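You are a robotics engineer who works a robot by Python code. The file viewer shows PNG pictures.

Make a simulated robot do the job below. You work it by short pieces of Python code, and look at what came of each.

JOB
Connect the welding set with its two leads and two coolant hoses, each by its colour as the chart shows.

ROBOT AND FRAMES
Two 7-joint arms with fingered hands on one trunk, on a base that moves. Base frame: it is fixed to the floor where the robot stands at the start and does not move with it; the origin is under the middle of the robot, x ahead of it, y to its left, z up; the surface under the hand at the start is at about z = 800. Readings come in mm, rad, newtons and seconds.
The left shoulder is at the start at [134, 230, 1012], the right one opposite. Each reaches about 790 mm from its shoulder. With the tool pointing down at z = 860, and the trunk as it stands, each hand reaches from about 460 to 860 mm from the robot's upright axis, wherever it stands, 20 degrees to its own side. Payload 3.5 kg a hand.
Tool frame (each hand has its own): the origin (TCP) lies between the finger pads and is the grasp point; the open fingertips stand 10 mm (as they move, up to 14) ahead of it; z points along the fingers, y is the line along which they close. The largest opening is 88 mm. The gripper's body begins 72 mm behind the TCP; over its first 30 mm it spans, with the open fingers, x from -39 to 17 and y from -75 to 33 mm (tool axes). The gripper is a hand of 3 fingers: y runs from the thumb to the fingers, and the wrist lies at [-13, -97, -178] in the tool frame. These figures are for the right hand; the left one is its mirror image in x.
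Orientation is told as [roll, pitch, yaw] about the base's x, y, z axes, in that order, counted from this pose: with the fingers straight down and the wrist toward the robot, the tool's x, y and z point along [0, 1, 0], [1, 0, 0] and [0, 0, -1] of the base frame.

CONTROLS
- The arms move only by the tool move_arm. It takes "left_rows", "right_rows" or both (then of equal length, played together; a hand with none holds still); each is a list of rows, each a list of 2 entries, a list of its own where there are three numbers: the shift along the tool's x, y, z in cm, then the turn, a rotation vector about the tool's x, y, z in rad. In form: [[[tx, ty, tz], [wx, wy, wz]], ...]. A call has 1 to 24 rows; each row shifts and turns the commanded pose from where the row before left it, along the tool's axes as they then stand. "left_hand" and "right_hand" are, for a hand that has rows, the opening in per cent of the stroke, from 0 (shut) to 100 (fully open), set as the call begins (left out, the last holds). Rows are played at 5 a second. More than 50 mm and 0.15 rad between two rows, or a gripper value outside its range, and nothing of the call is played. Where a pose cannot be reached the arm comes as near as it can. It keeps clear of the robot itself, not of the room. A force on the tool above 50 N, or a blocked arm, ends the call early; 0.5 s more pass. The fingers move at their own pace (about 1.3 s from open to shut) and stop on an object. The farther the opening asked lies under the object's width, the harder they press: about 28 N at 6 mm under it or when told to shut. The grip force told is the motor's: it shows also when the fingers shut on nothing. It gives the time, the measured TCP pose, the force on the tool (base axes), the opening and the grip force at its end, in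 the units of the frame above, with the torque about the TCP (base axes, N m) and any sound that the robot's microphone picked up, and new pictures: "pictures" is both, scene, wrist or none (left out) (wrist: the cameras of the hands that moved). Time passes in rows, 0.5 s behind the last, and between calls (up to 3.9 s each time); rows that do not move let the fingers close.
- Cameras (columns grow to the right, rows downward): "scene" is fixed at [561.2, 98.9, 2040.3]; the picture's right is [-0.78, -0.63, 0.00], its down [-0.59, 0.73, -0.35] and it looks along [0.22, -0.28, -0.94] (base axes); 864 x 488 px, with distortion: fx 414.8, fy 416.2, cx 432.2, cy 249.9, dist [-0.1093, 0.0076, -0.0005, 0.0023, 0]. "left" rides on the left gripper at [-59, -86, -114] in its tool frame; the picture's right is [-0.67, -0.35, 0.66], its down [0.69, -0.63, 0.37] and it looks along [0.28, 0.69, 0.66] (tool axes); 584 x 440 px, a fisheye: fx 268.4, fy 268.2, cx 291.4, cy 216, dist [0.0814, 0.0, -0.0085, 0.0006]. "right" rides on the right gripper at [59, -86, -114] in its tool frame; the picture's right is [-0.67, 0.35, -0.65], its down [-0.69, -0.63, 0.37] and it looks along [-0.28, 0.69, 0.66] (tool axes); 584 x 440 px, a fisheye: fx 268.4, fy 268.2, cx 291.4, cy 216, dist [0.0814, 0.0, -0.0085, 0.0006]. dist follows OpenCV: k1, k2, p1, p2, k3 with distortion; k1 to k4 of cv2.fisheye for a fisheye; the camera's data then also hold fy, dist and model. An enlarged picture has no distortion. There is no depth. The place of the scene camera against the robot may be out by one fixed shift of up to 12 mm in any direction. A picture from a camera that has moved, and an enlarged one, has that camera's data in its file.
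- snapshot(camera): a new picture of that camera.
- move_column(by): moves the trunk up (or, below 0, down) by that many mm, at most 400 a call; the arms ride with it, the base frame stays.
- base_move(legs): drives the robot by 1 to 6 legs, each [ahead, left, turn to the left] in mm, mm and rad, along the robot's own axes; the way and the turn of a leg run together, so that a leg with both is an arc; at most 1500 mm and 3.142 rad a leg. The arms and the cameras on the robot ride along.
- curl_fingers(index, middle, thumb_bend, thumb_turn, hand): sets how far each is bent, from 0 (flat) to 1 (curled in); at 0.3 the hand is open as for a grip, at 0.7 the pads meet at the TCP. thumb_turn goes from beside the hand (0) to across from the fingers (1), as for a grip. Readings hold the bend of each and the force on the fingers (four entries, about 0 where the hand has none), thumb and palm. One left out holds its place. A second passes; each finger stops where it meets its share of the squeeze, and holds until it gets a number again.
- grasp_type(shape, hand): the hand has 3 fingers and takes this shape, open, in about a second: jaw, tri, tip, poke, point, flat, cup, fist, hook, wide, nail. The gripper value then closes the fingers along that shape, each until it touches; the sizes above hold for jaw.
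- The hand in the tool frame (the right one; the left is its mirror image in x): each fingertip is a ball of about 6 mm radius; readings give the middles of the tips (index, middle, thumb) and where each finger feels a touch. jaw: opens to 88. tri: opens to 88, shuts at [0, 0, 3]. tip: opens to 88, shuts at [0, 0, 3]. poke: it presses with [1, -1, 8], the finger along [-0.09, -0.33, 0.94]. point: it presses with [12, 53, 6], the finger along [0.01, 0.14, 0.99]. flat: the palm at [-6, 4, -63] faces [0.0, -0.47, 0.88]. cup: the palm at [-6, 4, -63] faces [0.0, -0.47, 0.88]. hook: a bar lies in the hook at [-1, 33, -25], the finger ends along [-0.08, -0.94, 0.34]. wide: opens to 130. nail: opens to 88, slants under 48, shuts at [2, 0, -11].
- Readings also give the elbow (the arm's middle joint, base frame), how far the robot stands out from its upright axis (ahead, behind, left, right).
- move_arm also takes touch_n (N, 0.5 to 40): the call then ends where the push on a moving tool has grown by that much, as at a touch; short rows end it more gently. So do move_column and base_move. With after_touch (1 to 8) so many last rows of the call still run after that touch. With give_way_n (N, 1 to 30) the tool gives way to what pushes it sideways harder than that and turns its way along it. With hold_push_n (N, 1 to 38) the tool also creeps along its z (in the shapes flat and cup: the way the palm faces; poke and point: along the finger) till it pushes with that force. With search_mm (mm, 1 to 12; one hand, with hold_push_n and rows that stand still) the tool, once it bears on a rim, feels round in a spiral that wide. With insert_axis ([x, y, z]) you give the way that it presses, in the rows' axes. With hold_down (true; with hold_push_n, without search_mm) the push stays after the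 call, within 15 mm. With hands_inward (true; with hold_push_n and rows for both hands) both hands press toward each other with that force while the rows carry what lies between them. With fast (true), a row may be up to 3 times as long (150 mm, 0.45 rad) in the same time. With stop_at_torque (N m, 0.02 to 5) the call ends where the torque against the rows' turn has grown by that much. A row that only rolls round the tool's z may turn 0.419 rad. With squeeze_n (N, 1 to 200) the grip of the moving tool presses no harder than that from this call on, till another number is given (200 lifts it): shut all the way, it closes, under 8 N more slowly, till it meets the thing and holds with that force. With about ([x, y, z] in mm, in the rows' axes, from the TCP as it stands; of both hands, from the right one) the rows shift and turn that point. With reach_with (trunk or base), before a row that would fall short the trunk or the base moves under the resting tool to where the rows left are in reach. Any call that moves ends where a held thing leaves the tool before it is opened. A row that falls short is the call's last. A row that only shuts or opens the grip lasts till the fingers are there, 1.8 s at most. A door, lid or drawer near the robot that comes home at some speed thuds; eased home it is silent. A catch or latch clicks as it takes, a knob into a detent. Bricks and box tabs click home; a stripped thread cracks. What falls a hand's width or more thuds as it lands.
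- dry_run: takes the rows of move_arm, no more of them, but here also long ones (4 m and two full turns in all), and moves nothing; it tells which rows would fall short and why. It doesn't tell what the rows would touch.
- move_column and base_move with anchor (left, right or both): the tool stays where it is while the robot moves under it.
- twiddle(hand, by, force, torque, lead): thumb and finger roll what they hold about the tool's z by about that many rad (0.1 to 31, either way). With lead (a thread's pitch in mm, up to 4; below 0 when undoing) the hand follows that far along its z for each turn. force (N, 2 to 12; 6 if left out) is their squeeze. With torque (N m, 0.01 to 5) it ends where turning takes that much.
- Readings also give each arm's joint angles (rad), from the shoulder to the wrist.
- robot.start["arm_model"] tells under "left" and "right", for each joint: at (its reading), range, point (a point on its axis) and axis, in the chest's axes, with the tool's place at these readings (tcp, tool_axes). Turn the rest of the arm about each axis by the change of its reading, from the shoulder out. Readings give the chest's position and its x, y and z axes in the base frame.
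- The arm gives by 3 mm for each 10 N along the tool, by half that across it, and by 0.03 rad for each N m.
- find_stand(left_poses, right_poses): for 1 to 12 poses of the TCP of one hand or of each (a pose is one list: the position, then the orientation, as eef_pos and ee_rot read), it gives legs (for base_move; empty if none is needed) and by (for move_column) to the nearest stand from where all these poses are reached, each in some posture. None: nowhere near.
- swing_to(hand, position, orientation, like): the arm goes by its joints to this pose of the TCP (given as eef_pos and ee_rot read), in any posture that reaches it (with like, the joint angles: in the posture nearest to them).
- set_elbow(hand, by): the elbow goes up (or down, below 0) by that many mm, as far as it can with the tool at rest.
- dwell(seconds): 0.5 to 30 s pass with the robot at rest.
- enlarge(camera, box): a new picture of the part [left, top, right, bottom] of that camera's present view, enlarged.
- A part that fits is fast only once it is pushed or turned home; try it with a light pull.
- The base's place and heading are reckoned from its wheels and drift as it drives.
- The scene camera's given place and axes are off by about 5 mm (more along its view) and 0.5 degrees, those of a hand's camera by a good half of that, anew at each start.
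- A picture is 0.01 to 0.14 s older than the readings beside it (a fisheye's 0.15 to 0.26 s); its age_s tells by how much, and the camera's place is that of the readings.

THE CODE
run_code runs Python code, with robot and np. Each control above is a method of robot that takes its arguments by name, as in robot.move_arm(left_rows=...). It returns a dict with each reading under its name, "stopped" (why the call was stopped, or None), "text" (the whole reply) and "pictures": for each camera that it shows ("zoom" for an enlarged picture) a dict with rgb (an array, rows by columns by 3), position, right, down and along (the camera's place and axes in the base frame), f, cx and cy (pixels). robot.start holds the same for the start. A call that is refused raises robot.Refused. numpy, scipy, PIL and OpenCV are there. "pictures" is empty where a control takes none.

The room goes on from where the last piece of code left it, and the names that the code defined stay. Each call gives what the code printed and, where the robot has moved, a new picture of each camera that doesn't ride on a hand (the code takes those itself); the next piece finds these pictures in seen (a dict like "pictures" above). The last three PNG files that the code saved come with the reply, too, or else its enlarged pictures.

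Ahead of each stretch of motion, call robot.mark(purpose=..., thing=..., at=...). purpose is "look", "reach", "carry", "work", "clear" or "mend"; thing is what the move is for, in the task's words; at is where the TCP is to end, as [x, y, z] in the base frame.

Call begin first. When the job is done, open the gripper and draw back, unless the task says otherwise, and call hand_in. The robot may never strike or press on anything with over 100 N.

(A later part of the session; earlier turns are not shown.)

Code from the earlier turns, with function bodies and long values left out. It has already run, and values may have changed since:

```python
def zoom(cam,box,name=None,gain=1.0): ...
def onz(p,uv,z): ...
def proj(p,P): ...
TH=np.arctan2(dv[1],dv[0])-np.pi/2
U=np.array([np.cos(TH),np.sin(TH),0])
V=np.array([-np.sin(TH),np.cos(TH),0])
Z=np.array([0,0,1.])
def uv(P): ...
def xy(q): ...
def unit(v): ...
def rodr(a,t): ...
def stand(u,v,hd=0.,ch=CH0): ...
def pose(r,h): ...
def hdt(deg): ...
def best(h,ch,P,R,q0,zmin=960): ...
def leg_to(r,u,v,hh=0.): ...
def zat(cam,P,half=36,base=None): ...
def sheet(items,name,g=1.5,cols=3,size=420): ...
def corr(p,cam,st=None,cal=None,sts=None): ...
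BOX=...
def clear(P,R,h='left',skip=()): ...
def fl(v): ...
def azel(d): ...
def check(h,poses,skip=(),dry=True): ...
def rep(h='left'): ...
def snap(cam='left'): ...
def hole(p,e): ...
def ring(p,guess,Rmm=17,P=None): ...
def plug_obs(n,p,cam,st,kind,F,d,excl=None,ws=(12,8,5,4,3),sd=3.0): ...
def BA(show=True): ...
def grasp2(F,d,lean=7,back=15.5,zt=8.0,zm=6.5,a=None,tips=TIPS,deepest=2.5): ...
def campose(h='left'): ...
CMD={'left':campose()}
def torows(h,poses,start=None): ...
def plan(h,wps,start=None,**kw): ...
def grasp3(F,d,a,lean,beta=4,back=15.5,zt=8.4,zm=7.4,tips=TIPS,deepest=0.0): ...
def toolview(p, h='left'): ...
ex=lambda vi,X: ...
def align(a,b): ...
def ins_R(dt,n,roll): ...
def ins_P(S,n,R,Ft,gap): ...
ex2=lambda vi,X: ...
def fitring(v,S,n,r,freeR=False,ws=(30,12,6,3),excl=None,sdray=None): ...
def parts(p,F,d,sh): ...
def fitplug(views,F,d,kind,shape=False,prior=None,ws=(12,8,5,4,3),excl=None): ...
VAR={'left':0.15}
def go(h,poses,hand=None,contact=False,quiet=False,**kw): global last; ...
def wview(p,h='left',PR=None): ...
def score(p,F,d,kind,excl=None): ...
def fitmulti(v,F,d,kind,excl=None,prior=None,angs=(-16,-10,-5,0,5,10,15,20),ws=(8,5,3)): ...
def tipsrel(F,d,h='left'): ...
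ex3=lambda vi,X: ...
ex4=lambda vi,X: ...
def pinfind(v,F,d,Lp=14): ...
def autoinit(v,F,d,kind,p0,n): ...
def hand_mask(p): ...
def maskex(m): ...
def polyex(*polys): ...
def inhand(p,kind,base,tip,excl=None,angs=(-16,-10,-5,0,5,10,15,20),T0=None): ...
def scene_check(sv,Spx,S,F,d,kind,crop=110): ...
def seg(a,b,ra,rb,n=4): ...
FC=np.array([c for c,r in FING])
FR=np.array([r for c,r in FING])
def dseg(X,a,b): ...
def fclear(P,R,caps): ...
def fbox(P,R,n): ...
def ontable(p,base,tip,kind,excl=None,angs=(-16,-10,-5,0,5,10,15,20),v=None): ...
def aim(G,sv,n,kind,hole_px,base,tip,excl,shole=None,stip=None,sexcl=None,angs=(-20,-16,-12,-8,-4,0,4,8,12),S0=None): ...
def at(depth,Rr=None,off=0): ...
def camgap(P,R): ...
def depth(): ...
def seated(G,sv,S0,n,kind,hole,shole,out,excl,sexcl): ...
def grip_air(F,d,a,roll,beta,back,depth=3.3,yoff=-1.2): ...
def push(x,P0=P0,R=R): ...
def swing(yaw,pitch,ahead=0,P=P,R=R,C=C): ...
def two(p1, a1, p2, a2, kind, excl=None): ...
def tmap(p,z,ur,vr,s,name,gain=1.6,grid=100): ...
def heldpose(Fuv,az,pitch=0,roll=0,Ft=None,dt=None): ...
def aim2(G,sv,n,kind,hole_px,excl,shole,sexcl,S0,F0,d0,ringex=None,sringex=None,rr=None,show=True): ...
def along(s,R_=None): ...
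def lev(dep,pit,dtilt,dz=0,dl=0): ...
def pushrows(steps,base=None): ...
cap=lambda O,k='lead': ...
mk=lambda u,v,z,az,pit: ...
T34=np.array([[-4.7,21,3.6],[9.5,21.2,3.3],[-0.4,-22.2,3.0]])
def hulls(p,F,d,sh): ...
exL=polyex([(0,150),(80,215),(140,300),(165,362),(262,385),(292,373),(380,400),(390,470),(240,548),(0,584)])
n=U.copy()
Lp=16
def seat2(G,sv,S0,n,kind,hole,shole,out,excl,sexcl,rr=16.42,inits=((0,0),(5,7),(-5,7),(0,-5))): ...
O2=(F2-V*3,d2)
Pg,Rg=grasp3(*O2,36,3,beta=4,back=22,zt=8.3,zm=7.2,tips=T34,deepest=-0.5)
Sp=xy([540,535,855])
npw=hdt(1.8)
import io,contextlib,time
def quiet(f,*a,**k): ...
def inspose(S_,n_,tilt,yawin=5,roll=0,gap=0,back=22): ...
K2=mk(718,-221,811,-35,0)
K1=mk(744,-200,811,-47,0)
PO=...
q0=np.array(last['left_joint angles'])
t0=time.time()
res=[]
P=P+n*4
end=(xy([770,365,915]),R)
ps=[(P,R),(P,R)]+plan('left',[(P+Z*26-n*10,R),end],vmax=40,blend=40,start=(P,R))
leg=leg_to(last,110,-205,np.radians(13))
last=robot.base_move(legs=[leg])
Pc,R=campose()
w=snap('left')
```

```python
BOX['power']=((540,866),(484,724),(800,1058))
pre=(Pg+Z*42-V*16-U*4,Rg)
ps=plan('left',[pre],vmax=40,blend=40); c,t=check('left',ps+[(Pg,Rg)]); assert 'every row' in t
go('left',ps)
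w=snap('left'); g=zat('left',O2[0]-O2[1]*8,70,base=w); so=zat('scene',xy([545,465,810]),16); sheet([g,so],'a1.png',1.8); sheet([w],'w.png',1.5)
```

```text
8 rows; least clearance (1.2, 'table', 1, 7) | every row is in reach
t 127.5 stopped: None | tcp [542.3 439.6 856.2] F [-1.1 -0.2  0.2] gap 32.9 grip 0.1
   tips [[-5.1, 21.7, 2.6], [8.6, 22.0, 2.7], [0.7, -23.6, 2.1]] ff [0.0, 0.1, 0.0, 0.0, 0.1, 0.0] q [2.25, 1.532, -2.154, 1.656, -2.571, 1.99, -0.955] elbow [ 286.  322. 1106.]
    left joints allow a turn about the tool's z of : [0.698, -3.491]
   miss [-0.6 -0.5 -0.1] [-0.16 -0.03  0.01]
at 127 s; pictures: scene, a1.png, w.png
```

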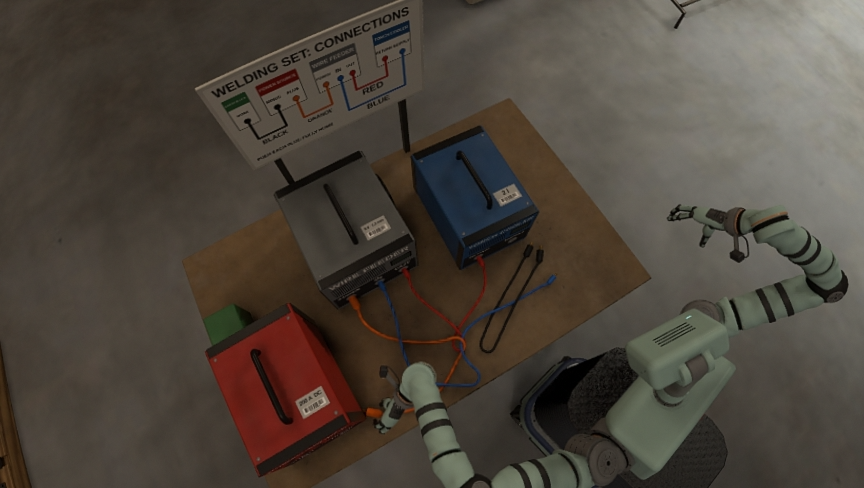

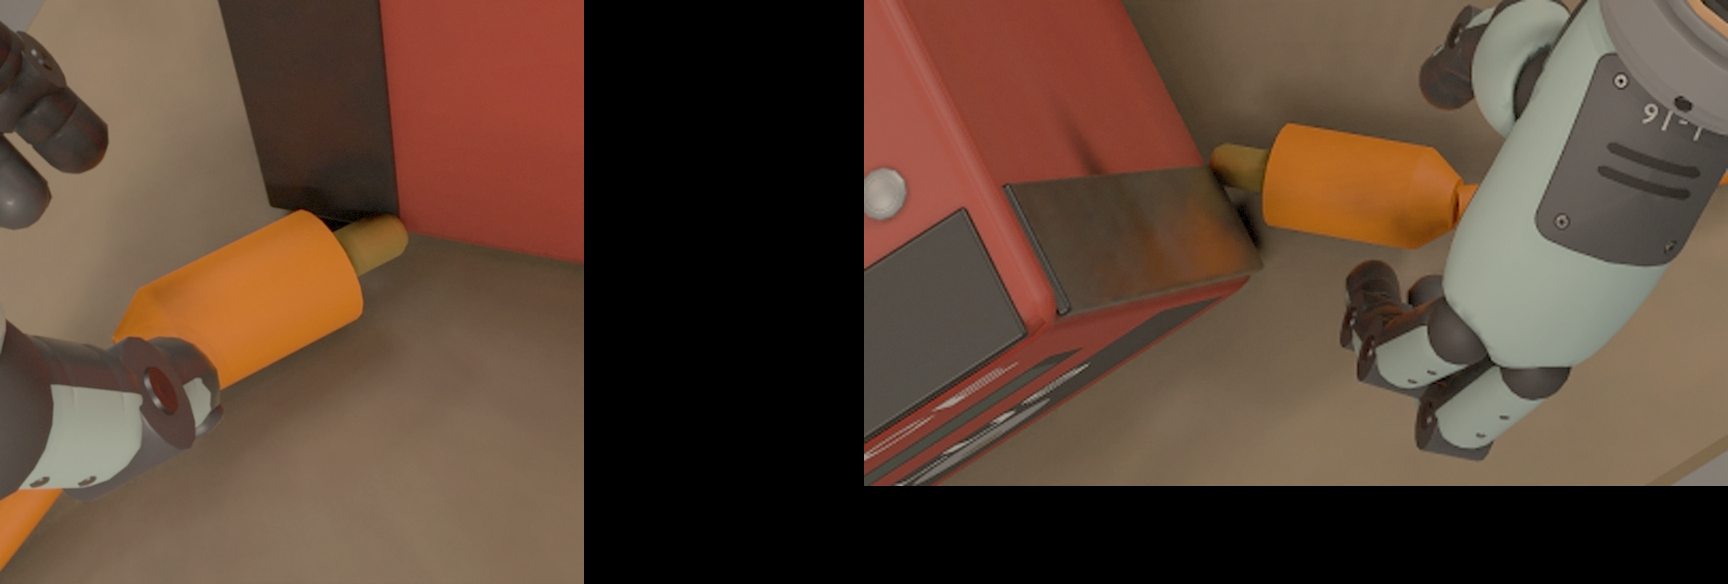

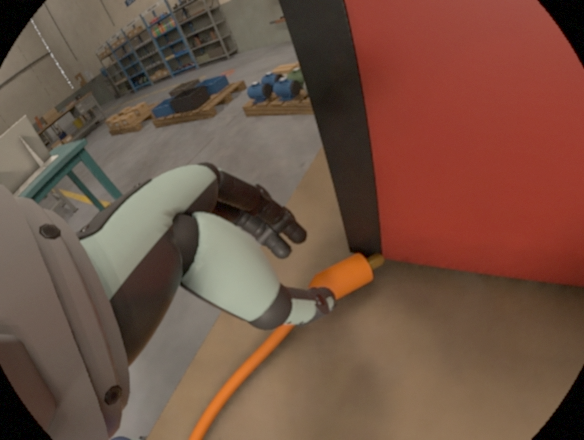

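```python
v=wview(g); exG=polyex([(0,315),(115,340),(185,338),(222,380),(222,430),(90,500),(0,500)])
F=onz(v,(325,265),811); d=unit(onz(v,(402,233),808)-F)
F,d,im=fitmulti(v,F,d,'lead',excl=exG,angs=(-25,-20,-15,-10,-5,0)); print('by size',uv(F).round(1),azel(d))
vs=corr(so,'scene'); Fs,ds,_,ims,e=fitplug([vs],O2[0]+V*3,O2[1],'lead',excl=polyex([(595,185),(640,100),(864,100),(864,300),(580,300)]),ws=(14,10,6,4,3),prior=lambda F_,d_:np.array([(F_[2]-811)/0.05])); print('scene',uv(Fs).round(1),azel(ds),e)
o=np.array(v['position']); Fh=o+(F-o)*(810.9-o[2])/(F[2]-o[2]); print('on table',uv(Fh).round(1))
n1=np.cross(d,unit(F-o)); n2=np.cross(ds,unit(Fs-vs['position'])); dd=unit(np.cross(n1,n2)); dd*=np.sign(dd@d); print('crossed dir',azel(dd))
for z in (803,806,809): print('corner',uv(onz(v,(269,206),z)).round(1),'wall',uv(onz(v,(584,262),z)).round(1))
sheet([im,ims[0]],'a1.png',1.8)
```

```text
scores [(-25, 180, 0.08), (-20, 181, 0.08), (-15, 170, 0.02), (-10, 165, 0.03), (-5, 156, 0.05), (0, 144, 0.1)]
by size [564.3 471.7 811.3] (52.3, -9.9)
scene [560.4 475.7 811. ] (51.6, -9.7) 0.09502395682989345
on table [564.2 471.9 810.9]
crossed dir (51.5, -8.6)
corner [547.3 486.7 803. ] wall [605.4 488.8 803. ]
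corner [548.3 484.9 806. ] wall [605.4 487.  806. ]
corner [549.4 483.  809. ] wall [605.5 485.1 809. ]
at 127 s; pictures: a1.png
```

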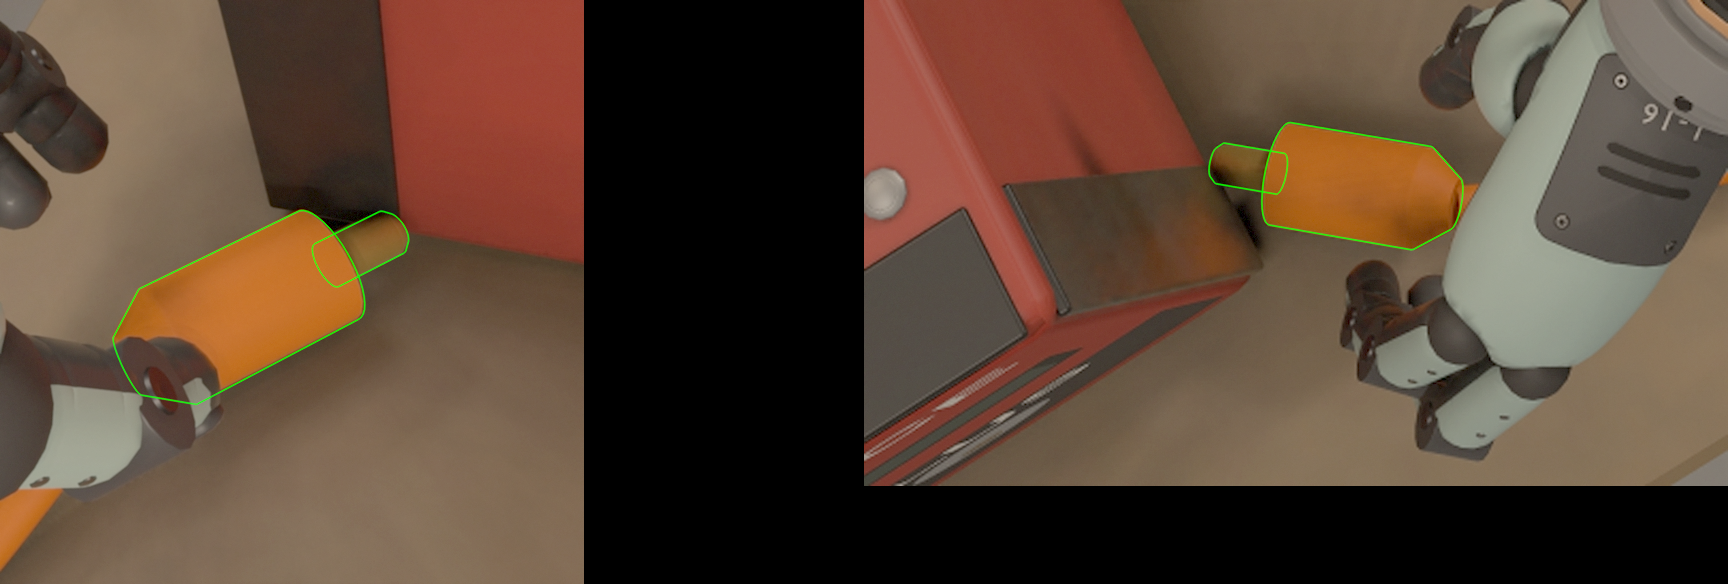

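```python
O2=mk(564.2,471.9,811,51.7,-9.3); BOX['power']=((546,870),(484,724),(800,1058))
T36=np.array([[-5,21.7,3.2],[9,22,3.0],[0.3,-23.3,2.6]])
Pg,Rg=grasp3(*O2,33,4.5,beta=4,back=23,zt=8.2,zm=7.3,tips=T36,deepest=-3)
X=uv(Pg+FC@Rg.T); b=np.array(BOX['power'],float); print('fingers to box',(np.linalg.norm(np.maximum(0,np.maximum(b[:,0]-X,X-b[:,1])),axis=1)-FR).min(),clear(Pg,Rg,skip=('table',)))
ps=plan('left',[(Pg+Z*28-V*2,Rg),(Pg+Z*12,Rg)],vmax=22,blend=15)+[(Pg+Z*7.5,Rg),(Pg+Z*3.5,Rg),(Pg+Z*1,Rg),(Pg,Rg)]; check('left',ps)
go('left',ps,touch_n=2.5)
G=zoom('left',[240,190,380,330]); v=wview(G)
F,d,_,ims,e=fitplug([v],*O2,'lead',excl=exL,ws=(14,8,5,3,3)); print(uv(F).round(1),azel(d),e,tipsrel(F,d)); sheet(ims,'a1.png',1.8)
P,R=CMD['left']; print((P+np.array(last['left_fingertips'])@R.T)[:,2]-800)
```

```text
depth -2.2 tip z [13.3  7.9  8.3] rel [[-15.6, 21.3, -0.2], [-27.3, 23.1, -7.6], [-23.4, -22.8, -6.6]]
fingers to box 7.574711731666856 (9.0, 'power', 0)
7 rows; least clearance (0.5, 'table', 1, 6) | every row is in reach
t 129.9 stopped: None | tcp [549.6 454.5 812.8] F [ 0.2 -0.8  0. ] gap 32.9 grip 0.1
   tips [[-5.1, 21.7, 2.6], [8.6, 22.0, 2.7], [0.7, -23.6, 2.1]] ff [0.1, 0.0, 0.0, 0.0, 0.1, 0.0] q [2.105, 1.45, -2.128, 1.531, -2.499, 1.887, -0.941] elbow [ 306.  318. 1086.]
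    left joints allow a turn about the tool's z of : [0.873, -3.491]
   miss [-0.6 -0.2  0.3] [0.25 0.34 0.06]
[564.5 471.2 810.3] (52.1, -10.3) 0.08172082499039227 [[-15.7, 22.3, 1.0], [-26.9, 24.1, -6.7], [-24.1, -22.1, -6.1]]
[14.073  8.531  8.616]
at 130 s; pictures: scene, a1.png
```

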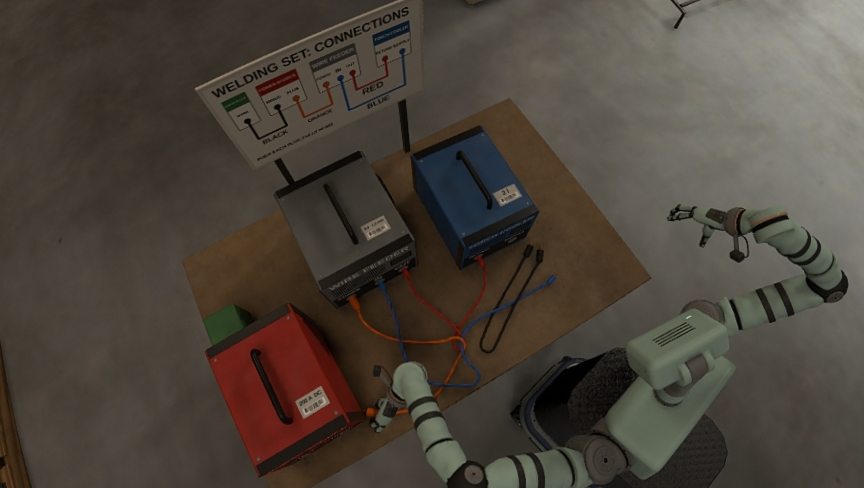

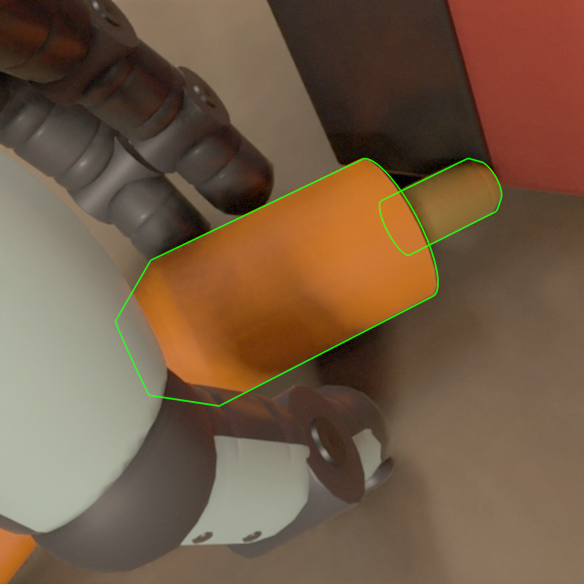

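```python
fz=zat('scene',xy([543,600,860]),22); vs=corr(fz,'scene')
P,R=CMD['left']
go('left',[(P,R)]*2,hand=0,contact=True,squeeze_n=10)
G=zoom('left',[240,190,380,330]); v=wview(G)
exH=polyex([(0,150),(80,215),(140,290),(165,330),(262,345),(292,333),(380,360),(390,440),(240,548),(0,584)])
F,d,_,ims,e=fitplug([v],F,d,'lead',excl=exH,ws=(16,12,8,5,3,3)); print(uv(F).round(1),azel(d),e,tipsrel(F,d)); sheet([ims[0],fz],'a1.png',1.8)
P,R=CMD['left']; Ft,dt=R.T@(F-P),R.T@d; print(Ft,dt)
```

```text
t 131.4 stopped: None | tcp [549.5 454.5 812.9] F [0.5 0.5 1.4] gap 18.0 grip 6.8
   tips [[-4.7, 13.8, 2.1], [8.6, 10.2, 3.1], [-0.3, -15.1, 2.4]] ff [4.5, 4.0, 0.0, 0.0, 6.9, 0.0] q [2.105, 1.45, -2.128, 1.531, -2.499, 1.887, -0.941] elbow [ 306.  318. 1086.]
    left_mean force : [-0.09, 0.44, 0.49]
    left_touch : [[-4.4, 11.0, 2.6], [9.7, 7.1, 4.1], [-1.4, -10.8, 1.5]]
    right_mean force : [-0.07, 0.16, -0.01]
    left joints allow a turn about the tool's z of : [0.873, -3.491]
   miss [-0.5 -0.   0.3] [0.17 0.24 0.04]
[566.2 470.2 811.8] (54.1, -12.0) 0.07408862838597537 [[-16.2, 16.9, -1.5], [-26.7, 15.3, -10.4], [-22.6, -11.0, -7.3]]
[-21.052  -1.073  10.072] [-0.802  0.105  0.588]
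at 131 s; pictures: scene, a1.png
```

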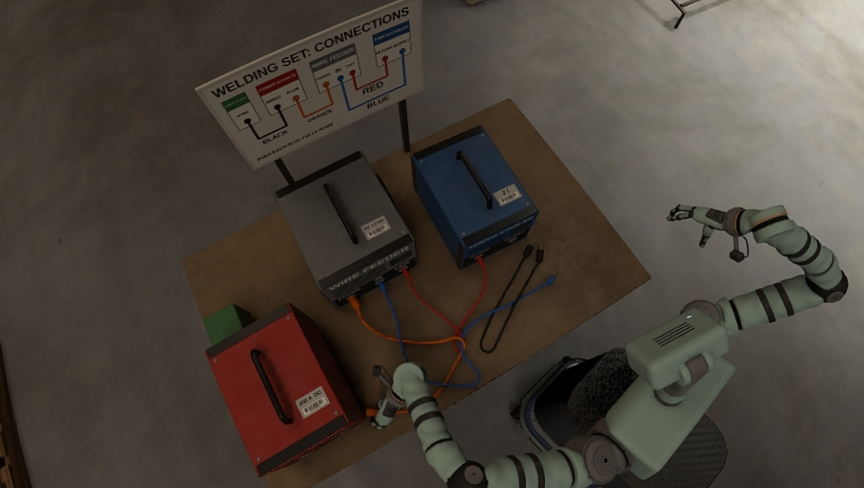

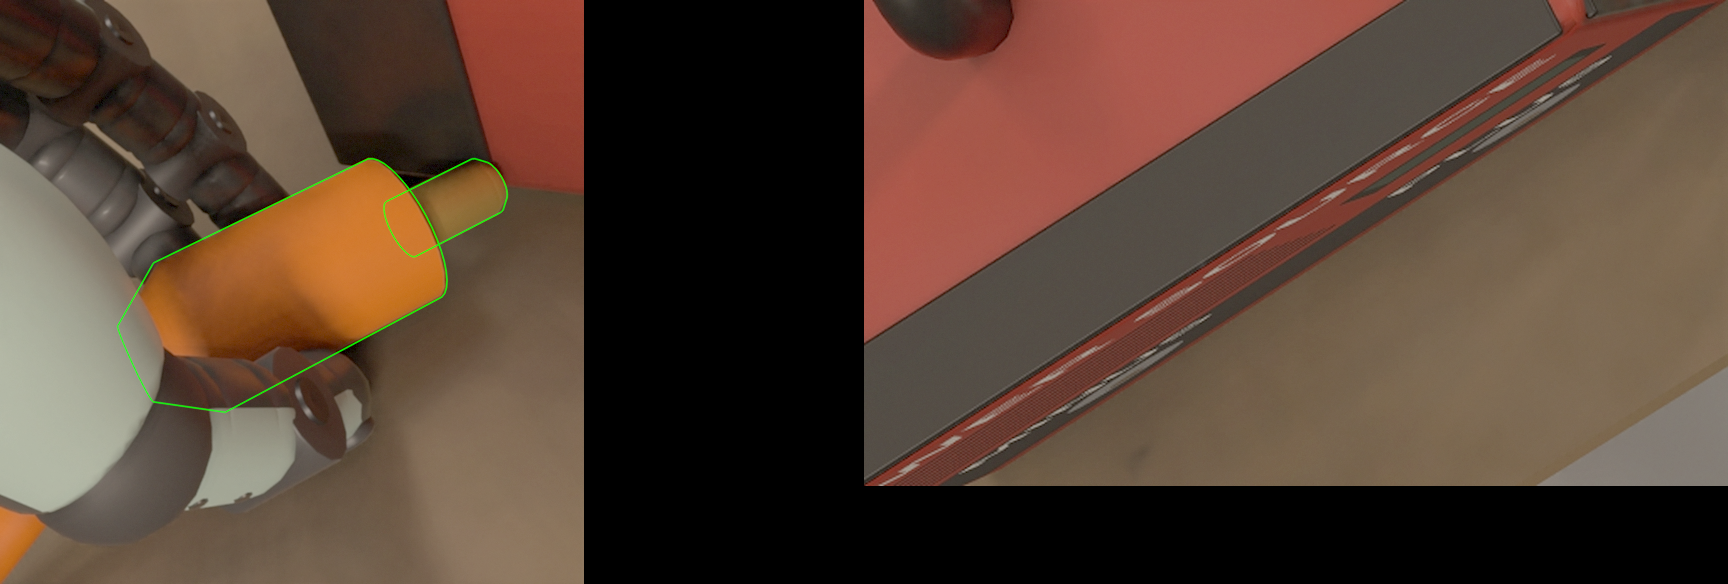

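```python
off=xy([3.8,-3.8,0])
Sp=onz(vs,(661,118),855)+off; Sm=onz(vs,(261,377),855)+off; print(uv(Sp).round(1),uv(Sm).round(1),azel(np.cross(unit(Sm-Sp),Z)))
n=unit(np.cross(unit(Sm-Sp),Z)); l=np.cross(Z,n); S=Sp.copy()
Rn=ins_R(dt,n,0); Rn=rodr(l,np.radians(4))@Rn; Pn=ins_P(S,n,Rn,Ft,30); print(uv(Pn),camgap(Pn,Rn),camgap(ins_P(S,n,Rn,Ft,0),Rn))
P,R=CMD['left']; dw=R@dt
wps=[(P-dw*12+Z*12,R),heldpose([520,462,850],35,-6,2),heldpose([505,505,855],12,-4,0),(Pn,Rn)]
ps=plan('left',wps,vmax=28,wmax=0.14,blend=25); c,t=check('left',ps,skip=('table',)); 
tipc=lambda p,r:uv(p+r@(Ft+dt*16))
print([tipc(p,r).round(0).tolist() for p,r in ps])
```

```text
[545.4 546.4 855. ] [541.4 666.6 855. ] (1.9, 0.0)
[492.368 548.081 852.273] 62.3 32.3
9 rows; least clearance (17.5, 'power', 0, 0) | every row is in reach
[[570.0, 476.0, 820.0], [557.0, 473.0, 831.0], [544.0, 472.0, 841.0], [533.0, 474.0, 848.0], [529.0, 486.0, 850.0], [525.0, 498.0, 852.0], [522.0, 512.0, 854.0], [528.0, 534.0, 854.0], [531.0, 546.0, 854.0]]
at 131 s; pictures: scene
```

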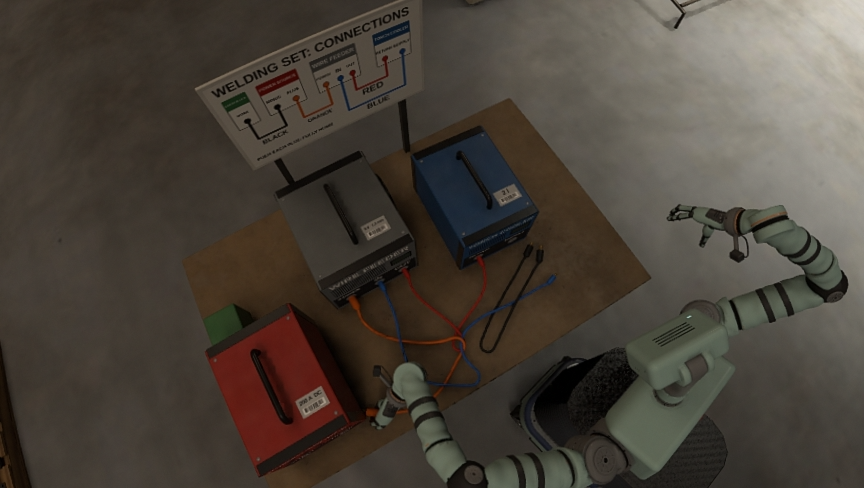

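```python
robot.mark(purpose='carry',thing='orange lead plug to the power source PLUS socket',at=fl(ins_P(S,n,Rn,Ft,0)))
go('left',ps,hand=0,squeeze_n=10)
G=zoom('left',[250,170,400,320]); sv=zat('scene',S-n*15,10); w=snap('left')
sheet([G,sv],'a1.png',1.8); sheet([w],'w.png',1.5)
```

```text
t 134.5 stopped: None | tcp [492.2 547.3 852.6] F [1.2 0.3 0.1] gap 16.7 grip 10.3
   tips [[-5.3, 14.4, 3.2], [9.7, 8.2, 1.7], [0.2, -13.7, 1.6]] ff [5.5, 1.1, 0.0, 0.0, 6.7, 0.0] q [2.213, 2.087, -2.147, 1.618, -2.224, 0.794, -1.604] elbow [ 122.  337. 1066.]
    left_touch : [[-6.3, 11.2, 1.9], [7.7, 5.8, -0.6], [-0.4, -11.0, -3.9]]
    left joints allow a turn about the tool's z of : [0.524, -1.745]
   miss [-0.1 -0.8  0.1] [ 0.35 -0.1   0.08]
at 135 s; pictures: scene, a1.png, w.png
```

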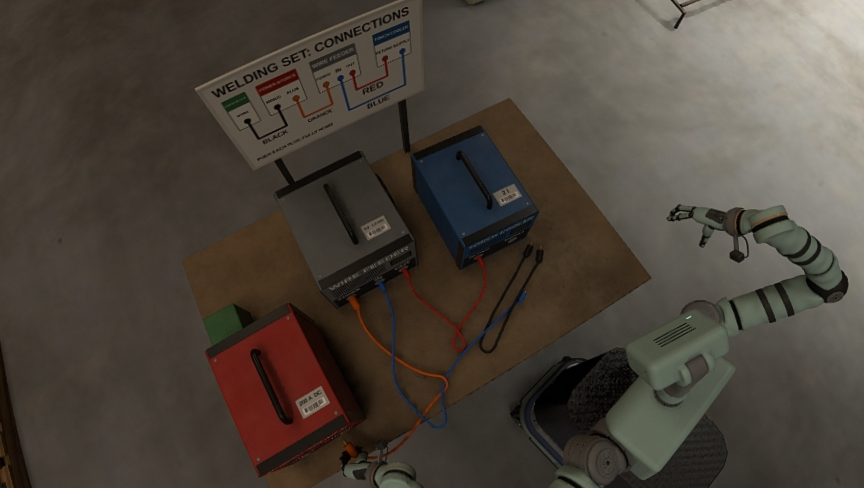

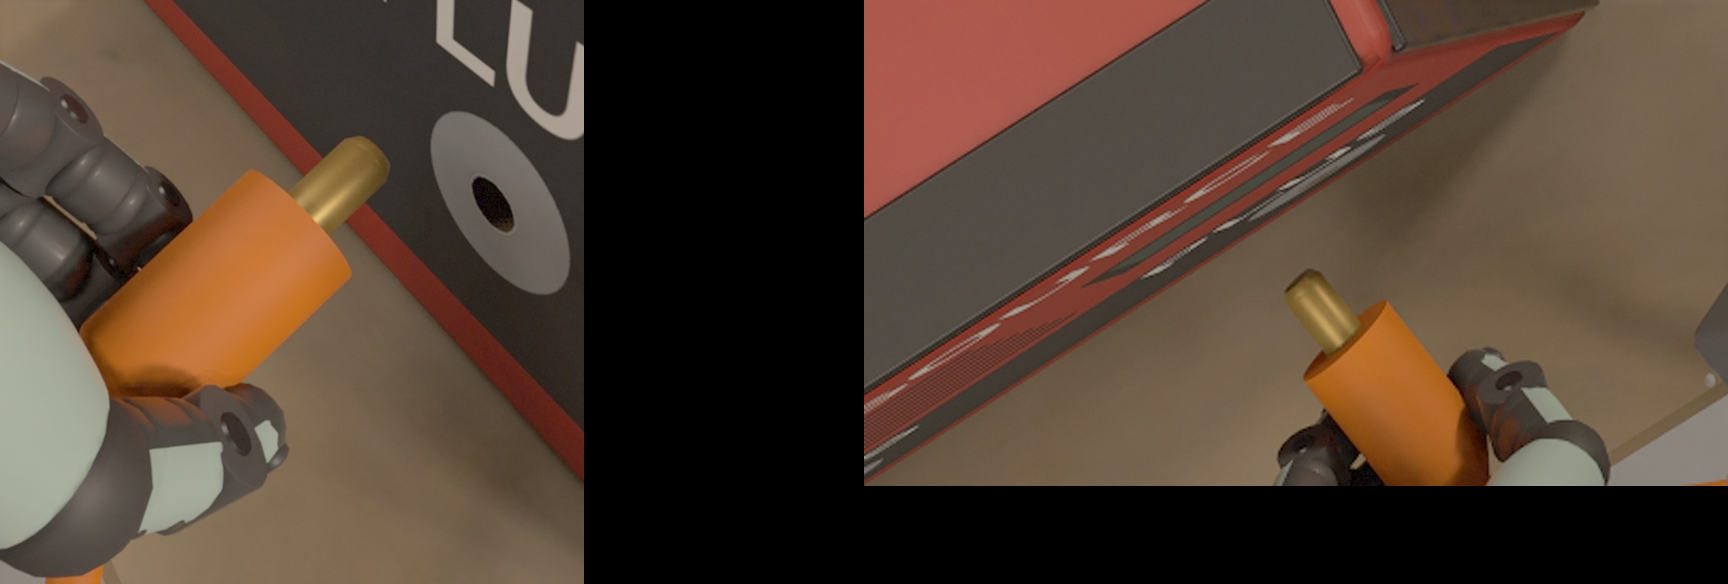

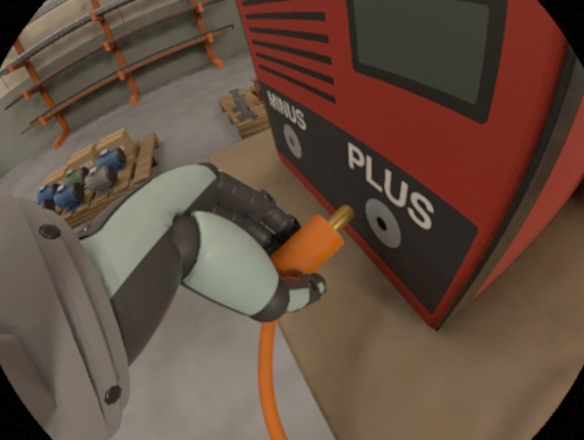

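```python
exA=polyex([(0,240),(75,320),(108,398),(190,396),(205,383),(270,385),(290,450),(150,560),(0,584)])
sexA=polyex([(410,486),(415,440),(462,410),(475,440),(505,486)],[(585,365),(620,345),(750,440),(750,486),(622,486),(622,440),(590,395)])
Ft,dt,im=inhand(G,'lead',(308,218),(378,150),exA,angs=(-12,-8,-4,0,4,8,12,16)); P,R=CMD['left']
S,Ft,dt=aim2(G,sv,n,'lead',(494,205),exA,(453,178),sexA,S,P+R@Ft,R@dt,rr=16.42)
print(Ft,dt,np.degrees(np.arctan2(dt[2],-dt[0])))
```

```text
scores [(-12, 204, 0.06), (-8, 204, 0.08), (-4, 179, 0.07), (0, 173, 0.08), (4, 165, 0.08), (8, 179, 0.11), (12, 184, 0.09), (16, 181, 0.09)]
F [-25.5   4.9  -0.2] d [-0.926  0.23   0.298] tilt 17.9 yaw 13.3 tips(along,y,deep) [[-15.5, 13.4, 9.4], [-31.3, 10.8, 12.6], [-27.5, -12.6, 9.5]]
socket [546.1 545.9 854.2] err 0.25 0.12 scene hole px [[454.4 176.5]]
joint: tip-socket (ahead,left,up) [-16.2  10.2  13.4] pin yaw,pitch [ 8.4 13. ]
crossed: tip-socket (ahead,left,up) [-16.1  10.   13.6] pin yaw,pitch [ 8.9 11.6]
   rays [0.3, 0.3]
tips(along,left,up) [[-15.0, 11.7, -9.0], [-30.8, 9.1, -12.4], [-27.6, -14.1, -7.7]]
[-24.644   6.321   1.319] [-0.913  0.25   0.323] 19.46814031725024
at 135 s; pictures: a1.png
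```

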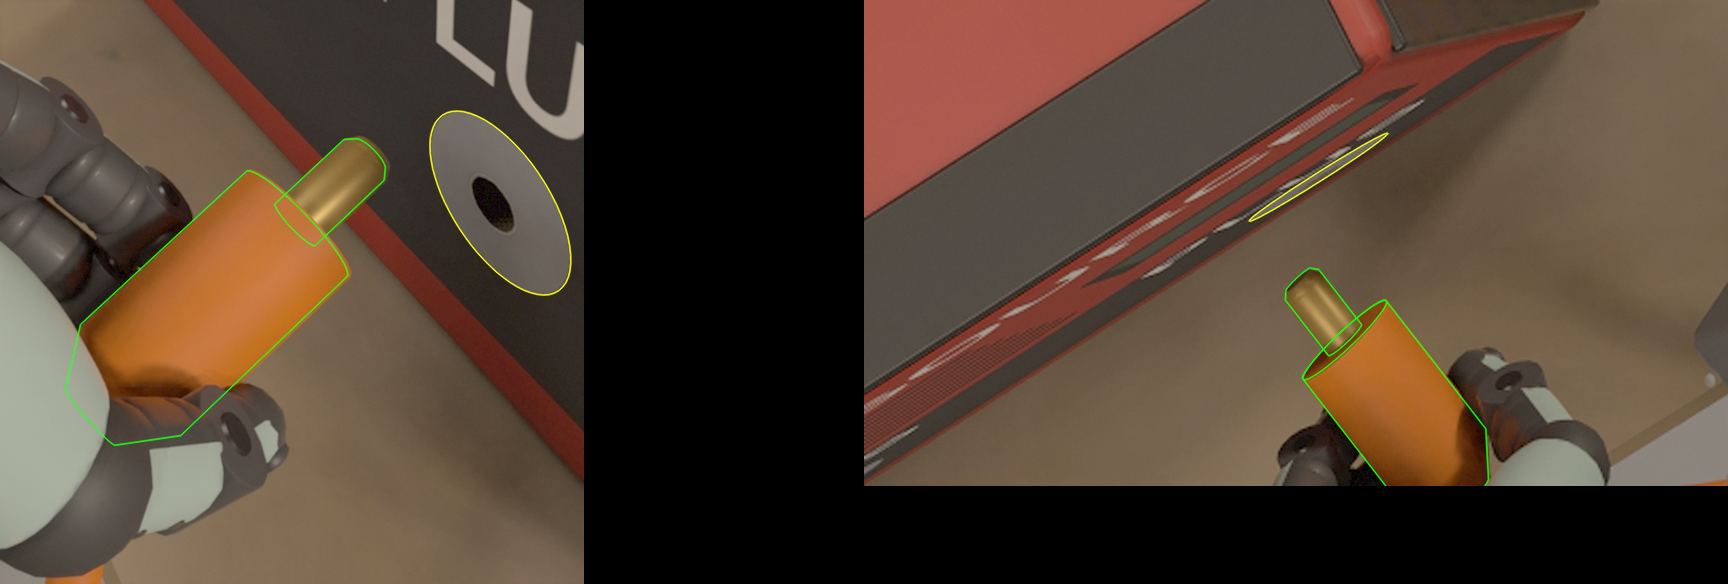

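```python
tip_t=Ft+dt*Lp; Rn=ins_R(dt,n,0); print(camgap(*at(16)),camgap(*at(22)))
ps=plan('left',[at(-3.5)],vmax=8,wmax=0.08,blend=8); c,t=check('left',ps+[at(25)],skip=('table',)); assert 'every row' in t
go('left',ps); depth()
G=zoom('left',[250,170,400,320]); sv=zat('scene',S-n*15,10); P,R=CMD['left']; sheet([G,sv],'b.png',1.8)
print(proj(wview(G),S))
```

```text
18.2 12.2
6 rows; least clearance (-0.0, 'power', 0, 5) | every row is in reach
t 136.8 stopped: None | tcp [501.2 544.5 846.4] F [ 1.  -1.3 -1. ] gap 15.2 grip 10.1
   tips [[-5.0, 12.8, 2.8], [9.7, 8.2, 1.7], [-0.7, -13.0, 1.8]] ff [5.4, 0.7, 0.1, 0.0, 6.6, 0.0] q [2.18, 1.979, -2.107, 1.511, -2.077, 0.899, -1.976] elbow [ 155.  343. 1073.]
    left_touch : [[-6.8, 11.2, 0.0], [6.9, 5.0, -2.1], [-0.1, -10.7, -4.4]]
    left joints allow a turn about the tool's z of : [0.524, -1.571]
   miss [ 0.1  0.3 -0.4] [-0.02 -0.34 -0.15]
tip (in,left,up) [-3.5  0.2 -0.2]
[[386.055 138.648]]
at 137 s; pictures: scene, b.png
```

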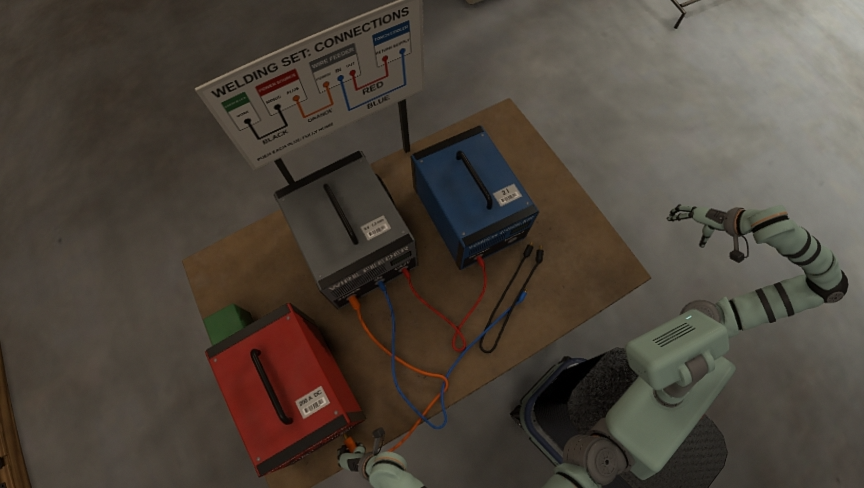

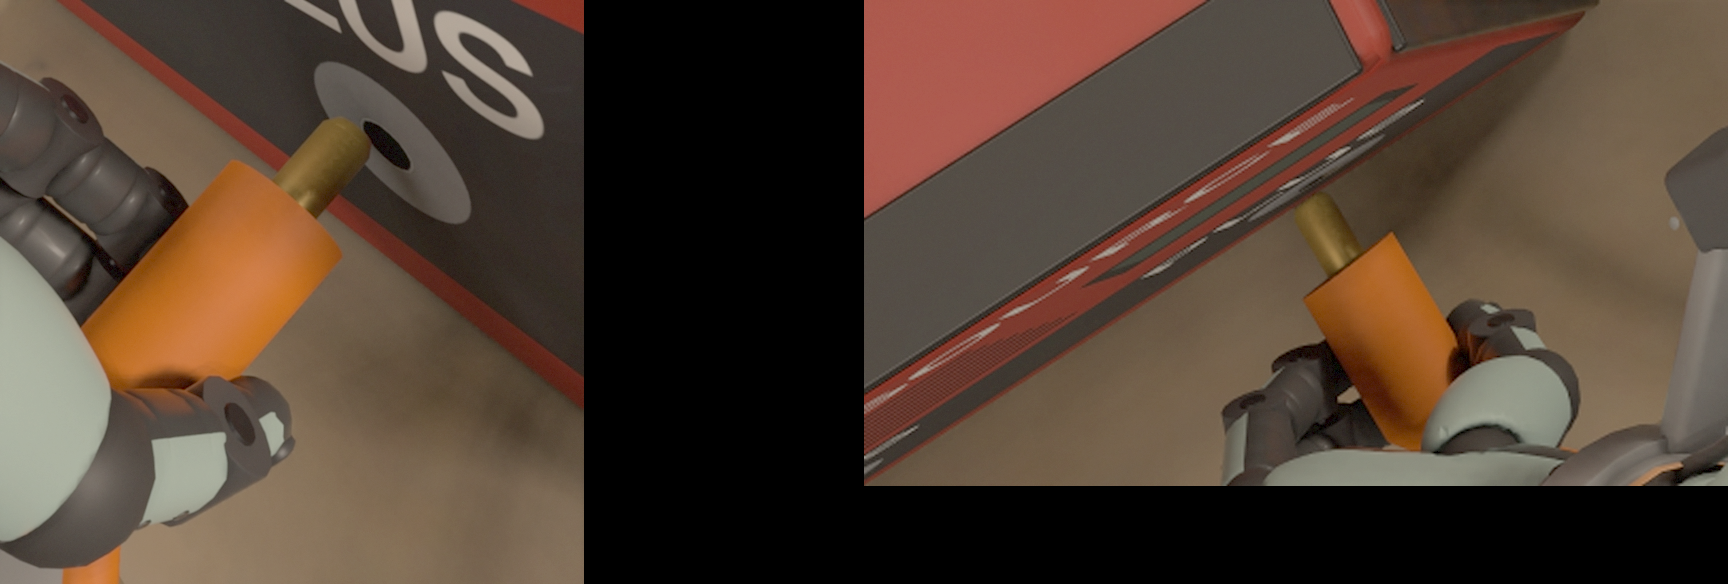

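```python
exA=polyex([(0,240),(75,320),(108,392),(190,388),(205,375),(270,378),(295,440),(150,560),(0,584)])
sexA=polyex([(360,486),(360,400),(415,350),(468,340),(495,395),(535,450),(555,450),(590,380),(588,320),(620,295),(720,380),(750,486)],[(400,190),(470,150),(478,172),(420,212)])
S,Ft,dt=aim2(G,sv,n,'lead',(387,145),exA,(454.4,176.5),sexA,S,P+R@Ft+Z*1.5+l*1.5,unit(R@dt+Z*0.03+l*0.02),rr=16.42,ringex=lambda X:np.linalg.norm(X-[335,150],axis=1)<45,sringex=lambda X:np.linalg.norm(X-[452,205],axis=1)<25)
print(Ft,dt)
```

```text
socket [545.3 544.3 855.2] err 0.52 0.05 scene hole px [[453.7 176.6]]
joint: tip-socket (ahead,left,up) [-3.   3.2  4. ] pin yaw,pitch [3.9 4.1]
crossed: tip-socket (ahead,left,up) [-3.   3.3  3.8] pin yaw,pitch [4.3 3.4]
   rays [0.0, 0.0]
tips(along,left,up) [[-15.4, 11.4, -10.9], [-30.6, 11.6, -13.8], [-27.8, -11.7, -10.6]]
[-25.509   6.715  -2.54 ] [-0.913  0.319  0.255]
at 137 s; pictures: a1.png
```

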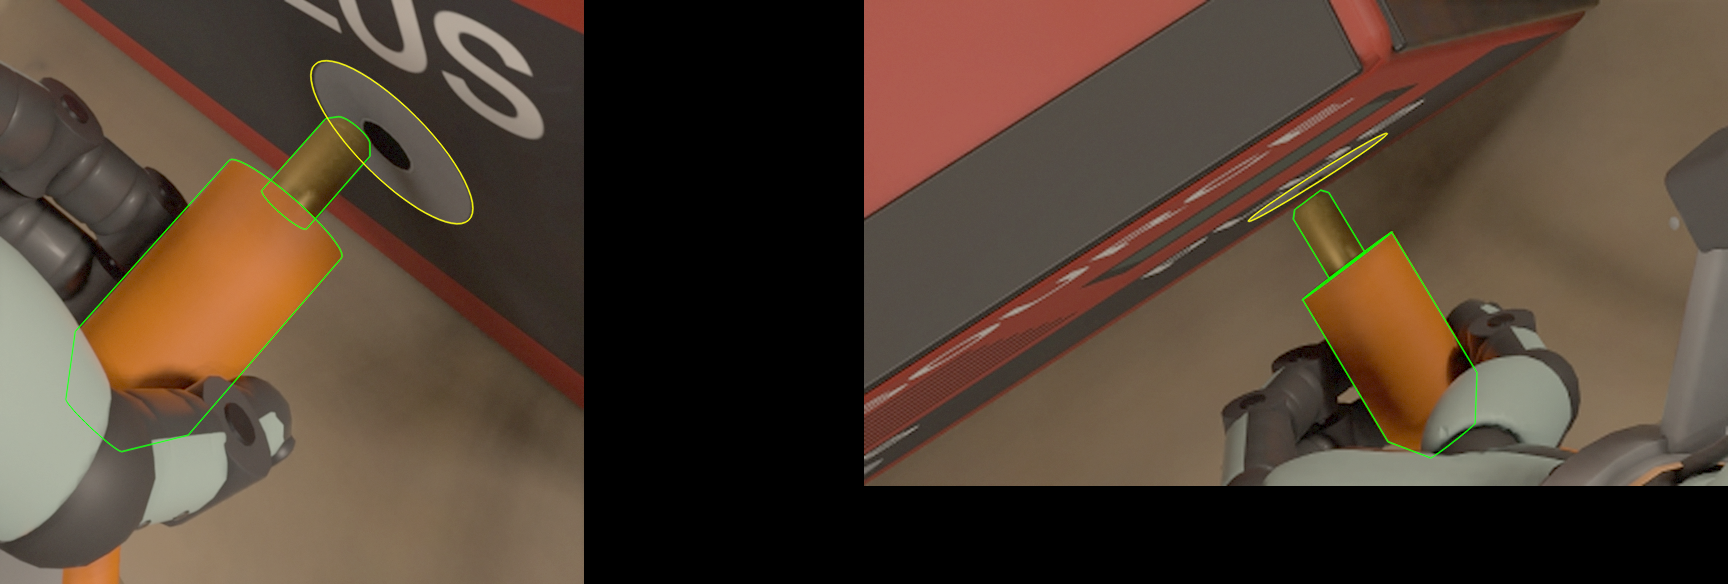

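```python
tip_t=Ft+dt*Lp; Rn=CMD['left'][1]; o1=-Z*0.7-l*0.6
ps=[at(-2.8,off=o1),at(-1.4,off=o1),at(1.5,off=o1+Z*0.2),at(4.5,off=o1+Z*0.9+l*0.8),at(7.5,off=o1+Z*1.6+l*1.6),at(10,off=o1+Z*2+l*2)]
go('left',ps,contact=True,touch_n=5); depth()
G=zoom('left',[250,170,400,320]); sv=zat('scene',S-n*15,10); sheet([G,sv],'b.png',1.8)
```

```text
t 138.4 stopped: stopped in row 6 (left hand): the force on the tool changed by as much as was asked; the commanded pose now lies on the row's line, as far along as the tool got | tcp [506.7 541.  842.8] F [-2.1 -0.6 -1.4] gap 14.4 grip 10.3
   tips [[-3.8, 11.6, 3.1], [9.7, 8.2, 1.7], [1.0, -13.2, 2.3]] ff [6.2, 0.6, 0.0, 0.0, 7.1, 0.0] q [2.162, 1.962, -2.107, 1.517, -2.087, 0.892, -1.937] elbow [ 158.  342. 1075.]
    left_touch : [[-6.8, 9.4, -0.4], [7.3, 3.8, -2.0], [0.8, -11.3, -4.0]]
    left joints allow a turn about the tool's z of : [0.524, -1.571]
    stopped in row 6 (left hand) : the force on the tool changed by as much as was asked; the commanded pose now lies on the row's line, as far along as the tool got
   miss [-8.4 -2.2 -2.5] [-0.06 -0.    0.18]
tip (in,left,up) [ 1.5 -0.4 -1.2]
at 138 s; pictures: scene, b.png
```

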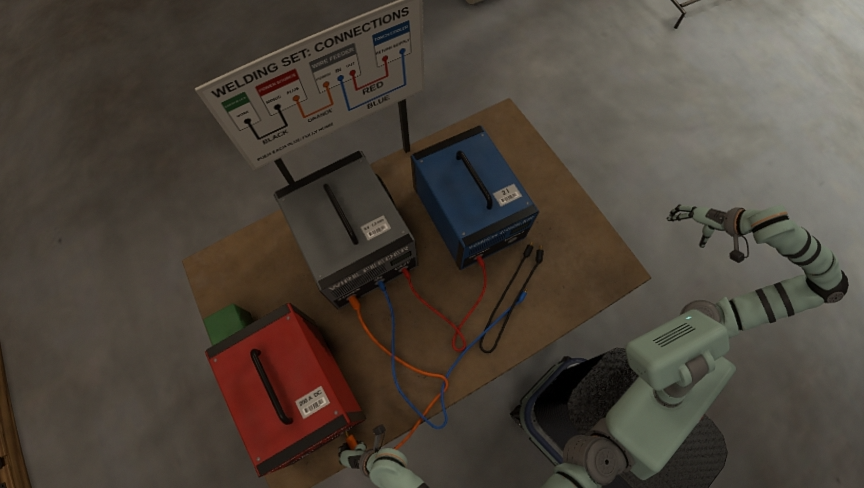

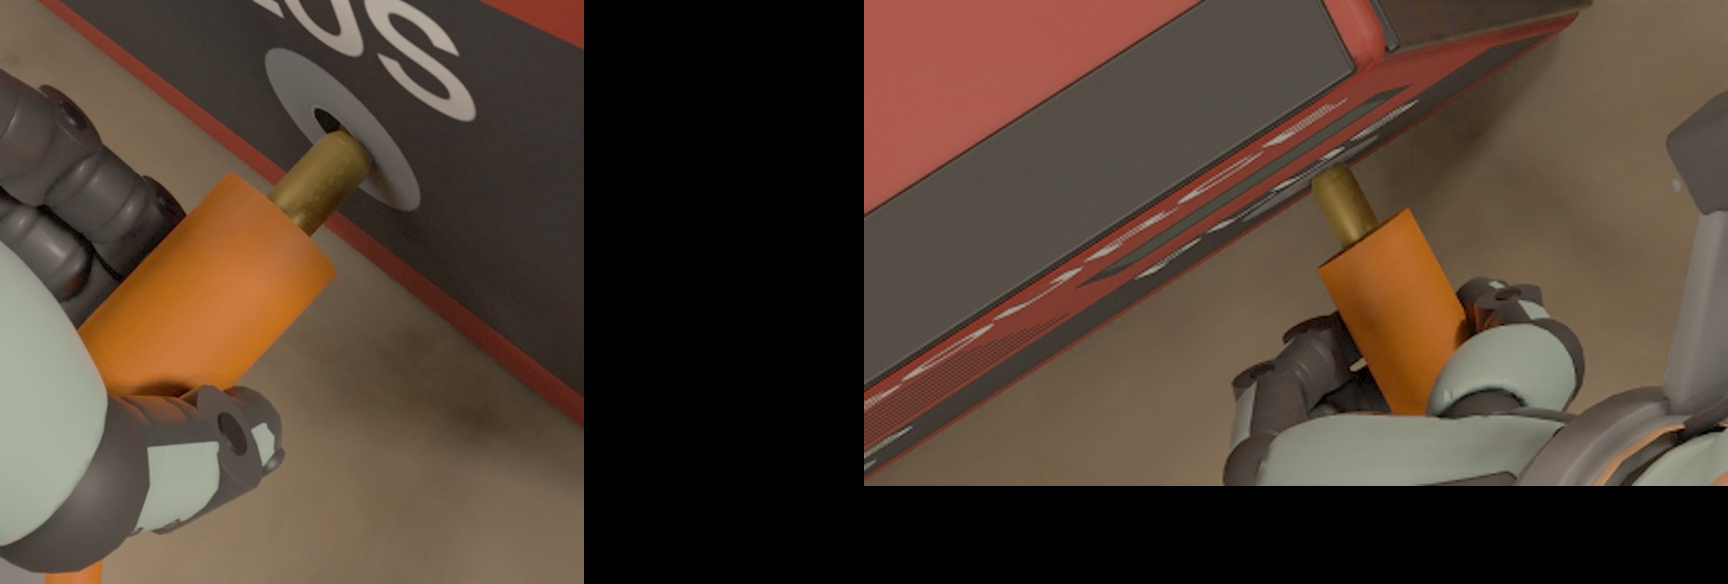

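```python
P,R=CMD['left']
sexA=polyex([(360,486),(365,370),(420,330),(475,312),(500,375),(540,420),(565,415),(600,340),(595,290),(640,275),(725,350),(750,486)],[(400,180),(490,130),(498,155),(420,202)])
S_,Ft,dt=aim2(G,sv,n,'lead',(338,128),exA,(448,177),sexA,S,S-n*16-l*3.5-Z*2.5,unit(n+Z*0.05+l*0.0),rr=16.42,ringex=lambda X:np.linalg.norm(X-[335,170],axis=1)<45,sringex=lambda X:np.linalg.norm(X-[472,180],axis=1)<28)
print(Ft,dt)
```

```text
socket [545.6 545.8 854. ] err 0.01 0.1 scene hole px [[447.4 177.3]]
joint: tip-socket (ahead,left,up) [-0.4 -3.1 -1.4] pin yaw,pitch [0.8 4.8]
crossed: tip-socket (ahead,left,up) [-0.4 -3.  -1.6] pin yaw,pitch [1.1 4.2]
   rays [0.0, 0.0]
tips(along,left,up) [[-15.9, 9.8, -9.7], [-29.7, 10.0, -11.8], [-27.1, -12.9, -9.7]]
[-23.581   6.106  -1.45 ] [-0.933  0.262  0.248]
at 138 s; pictures: a1.png
```

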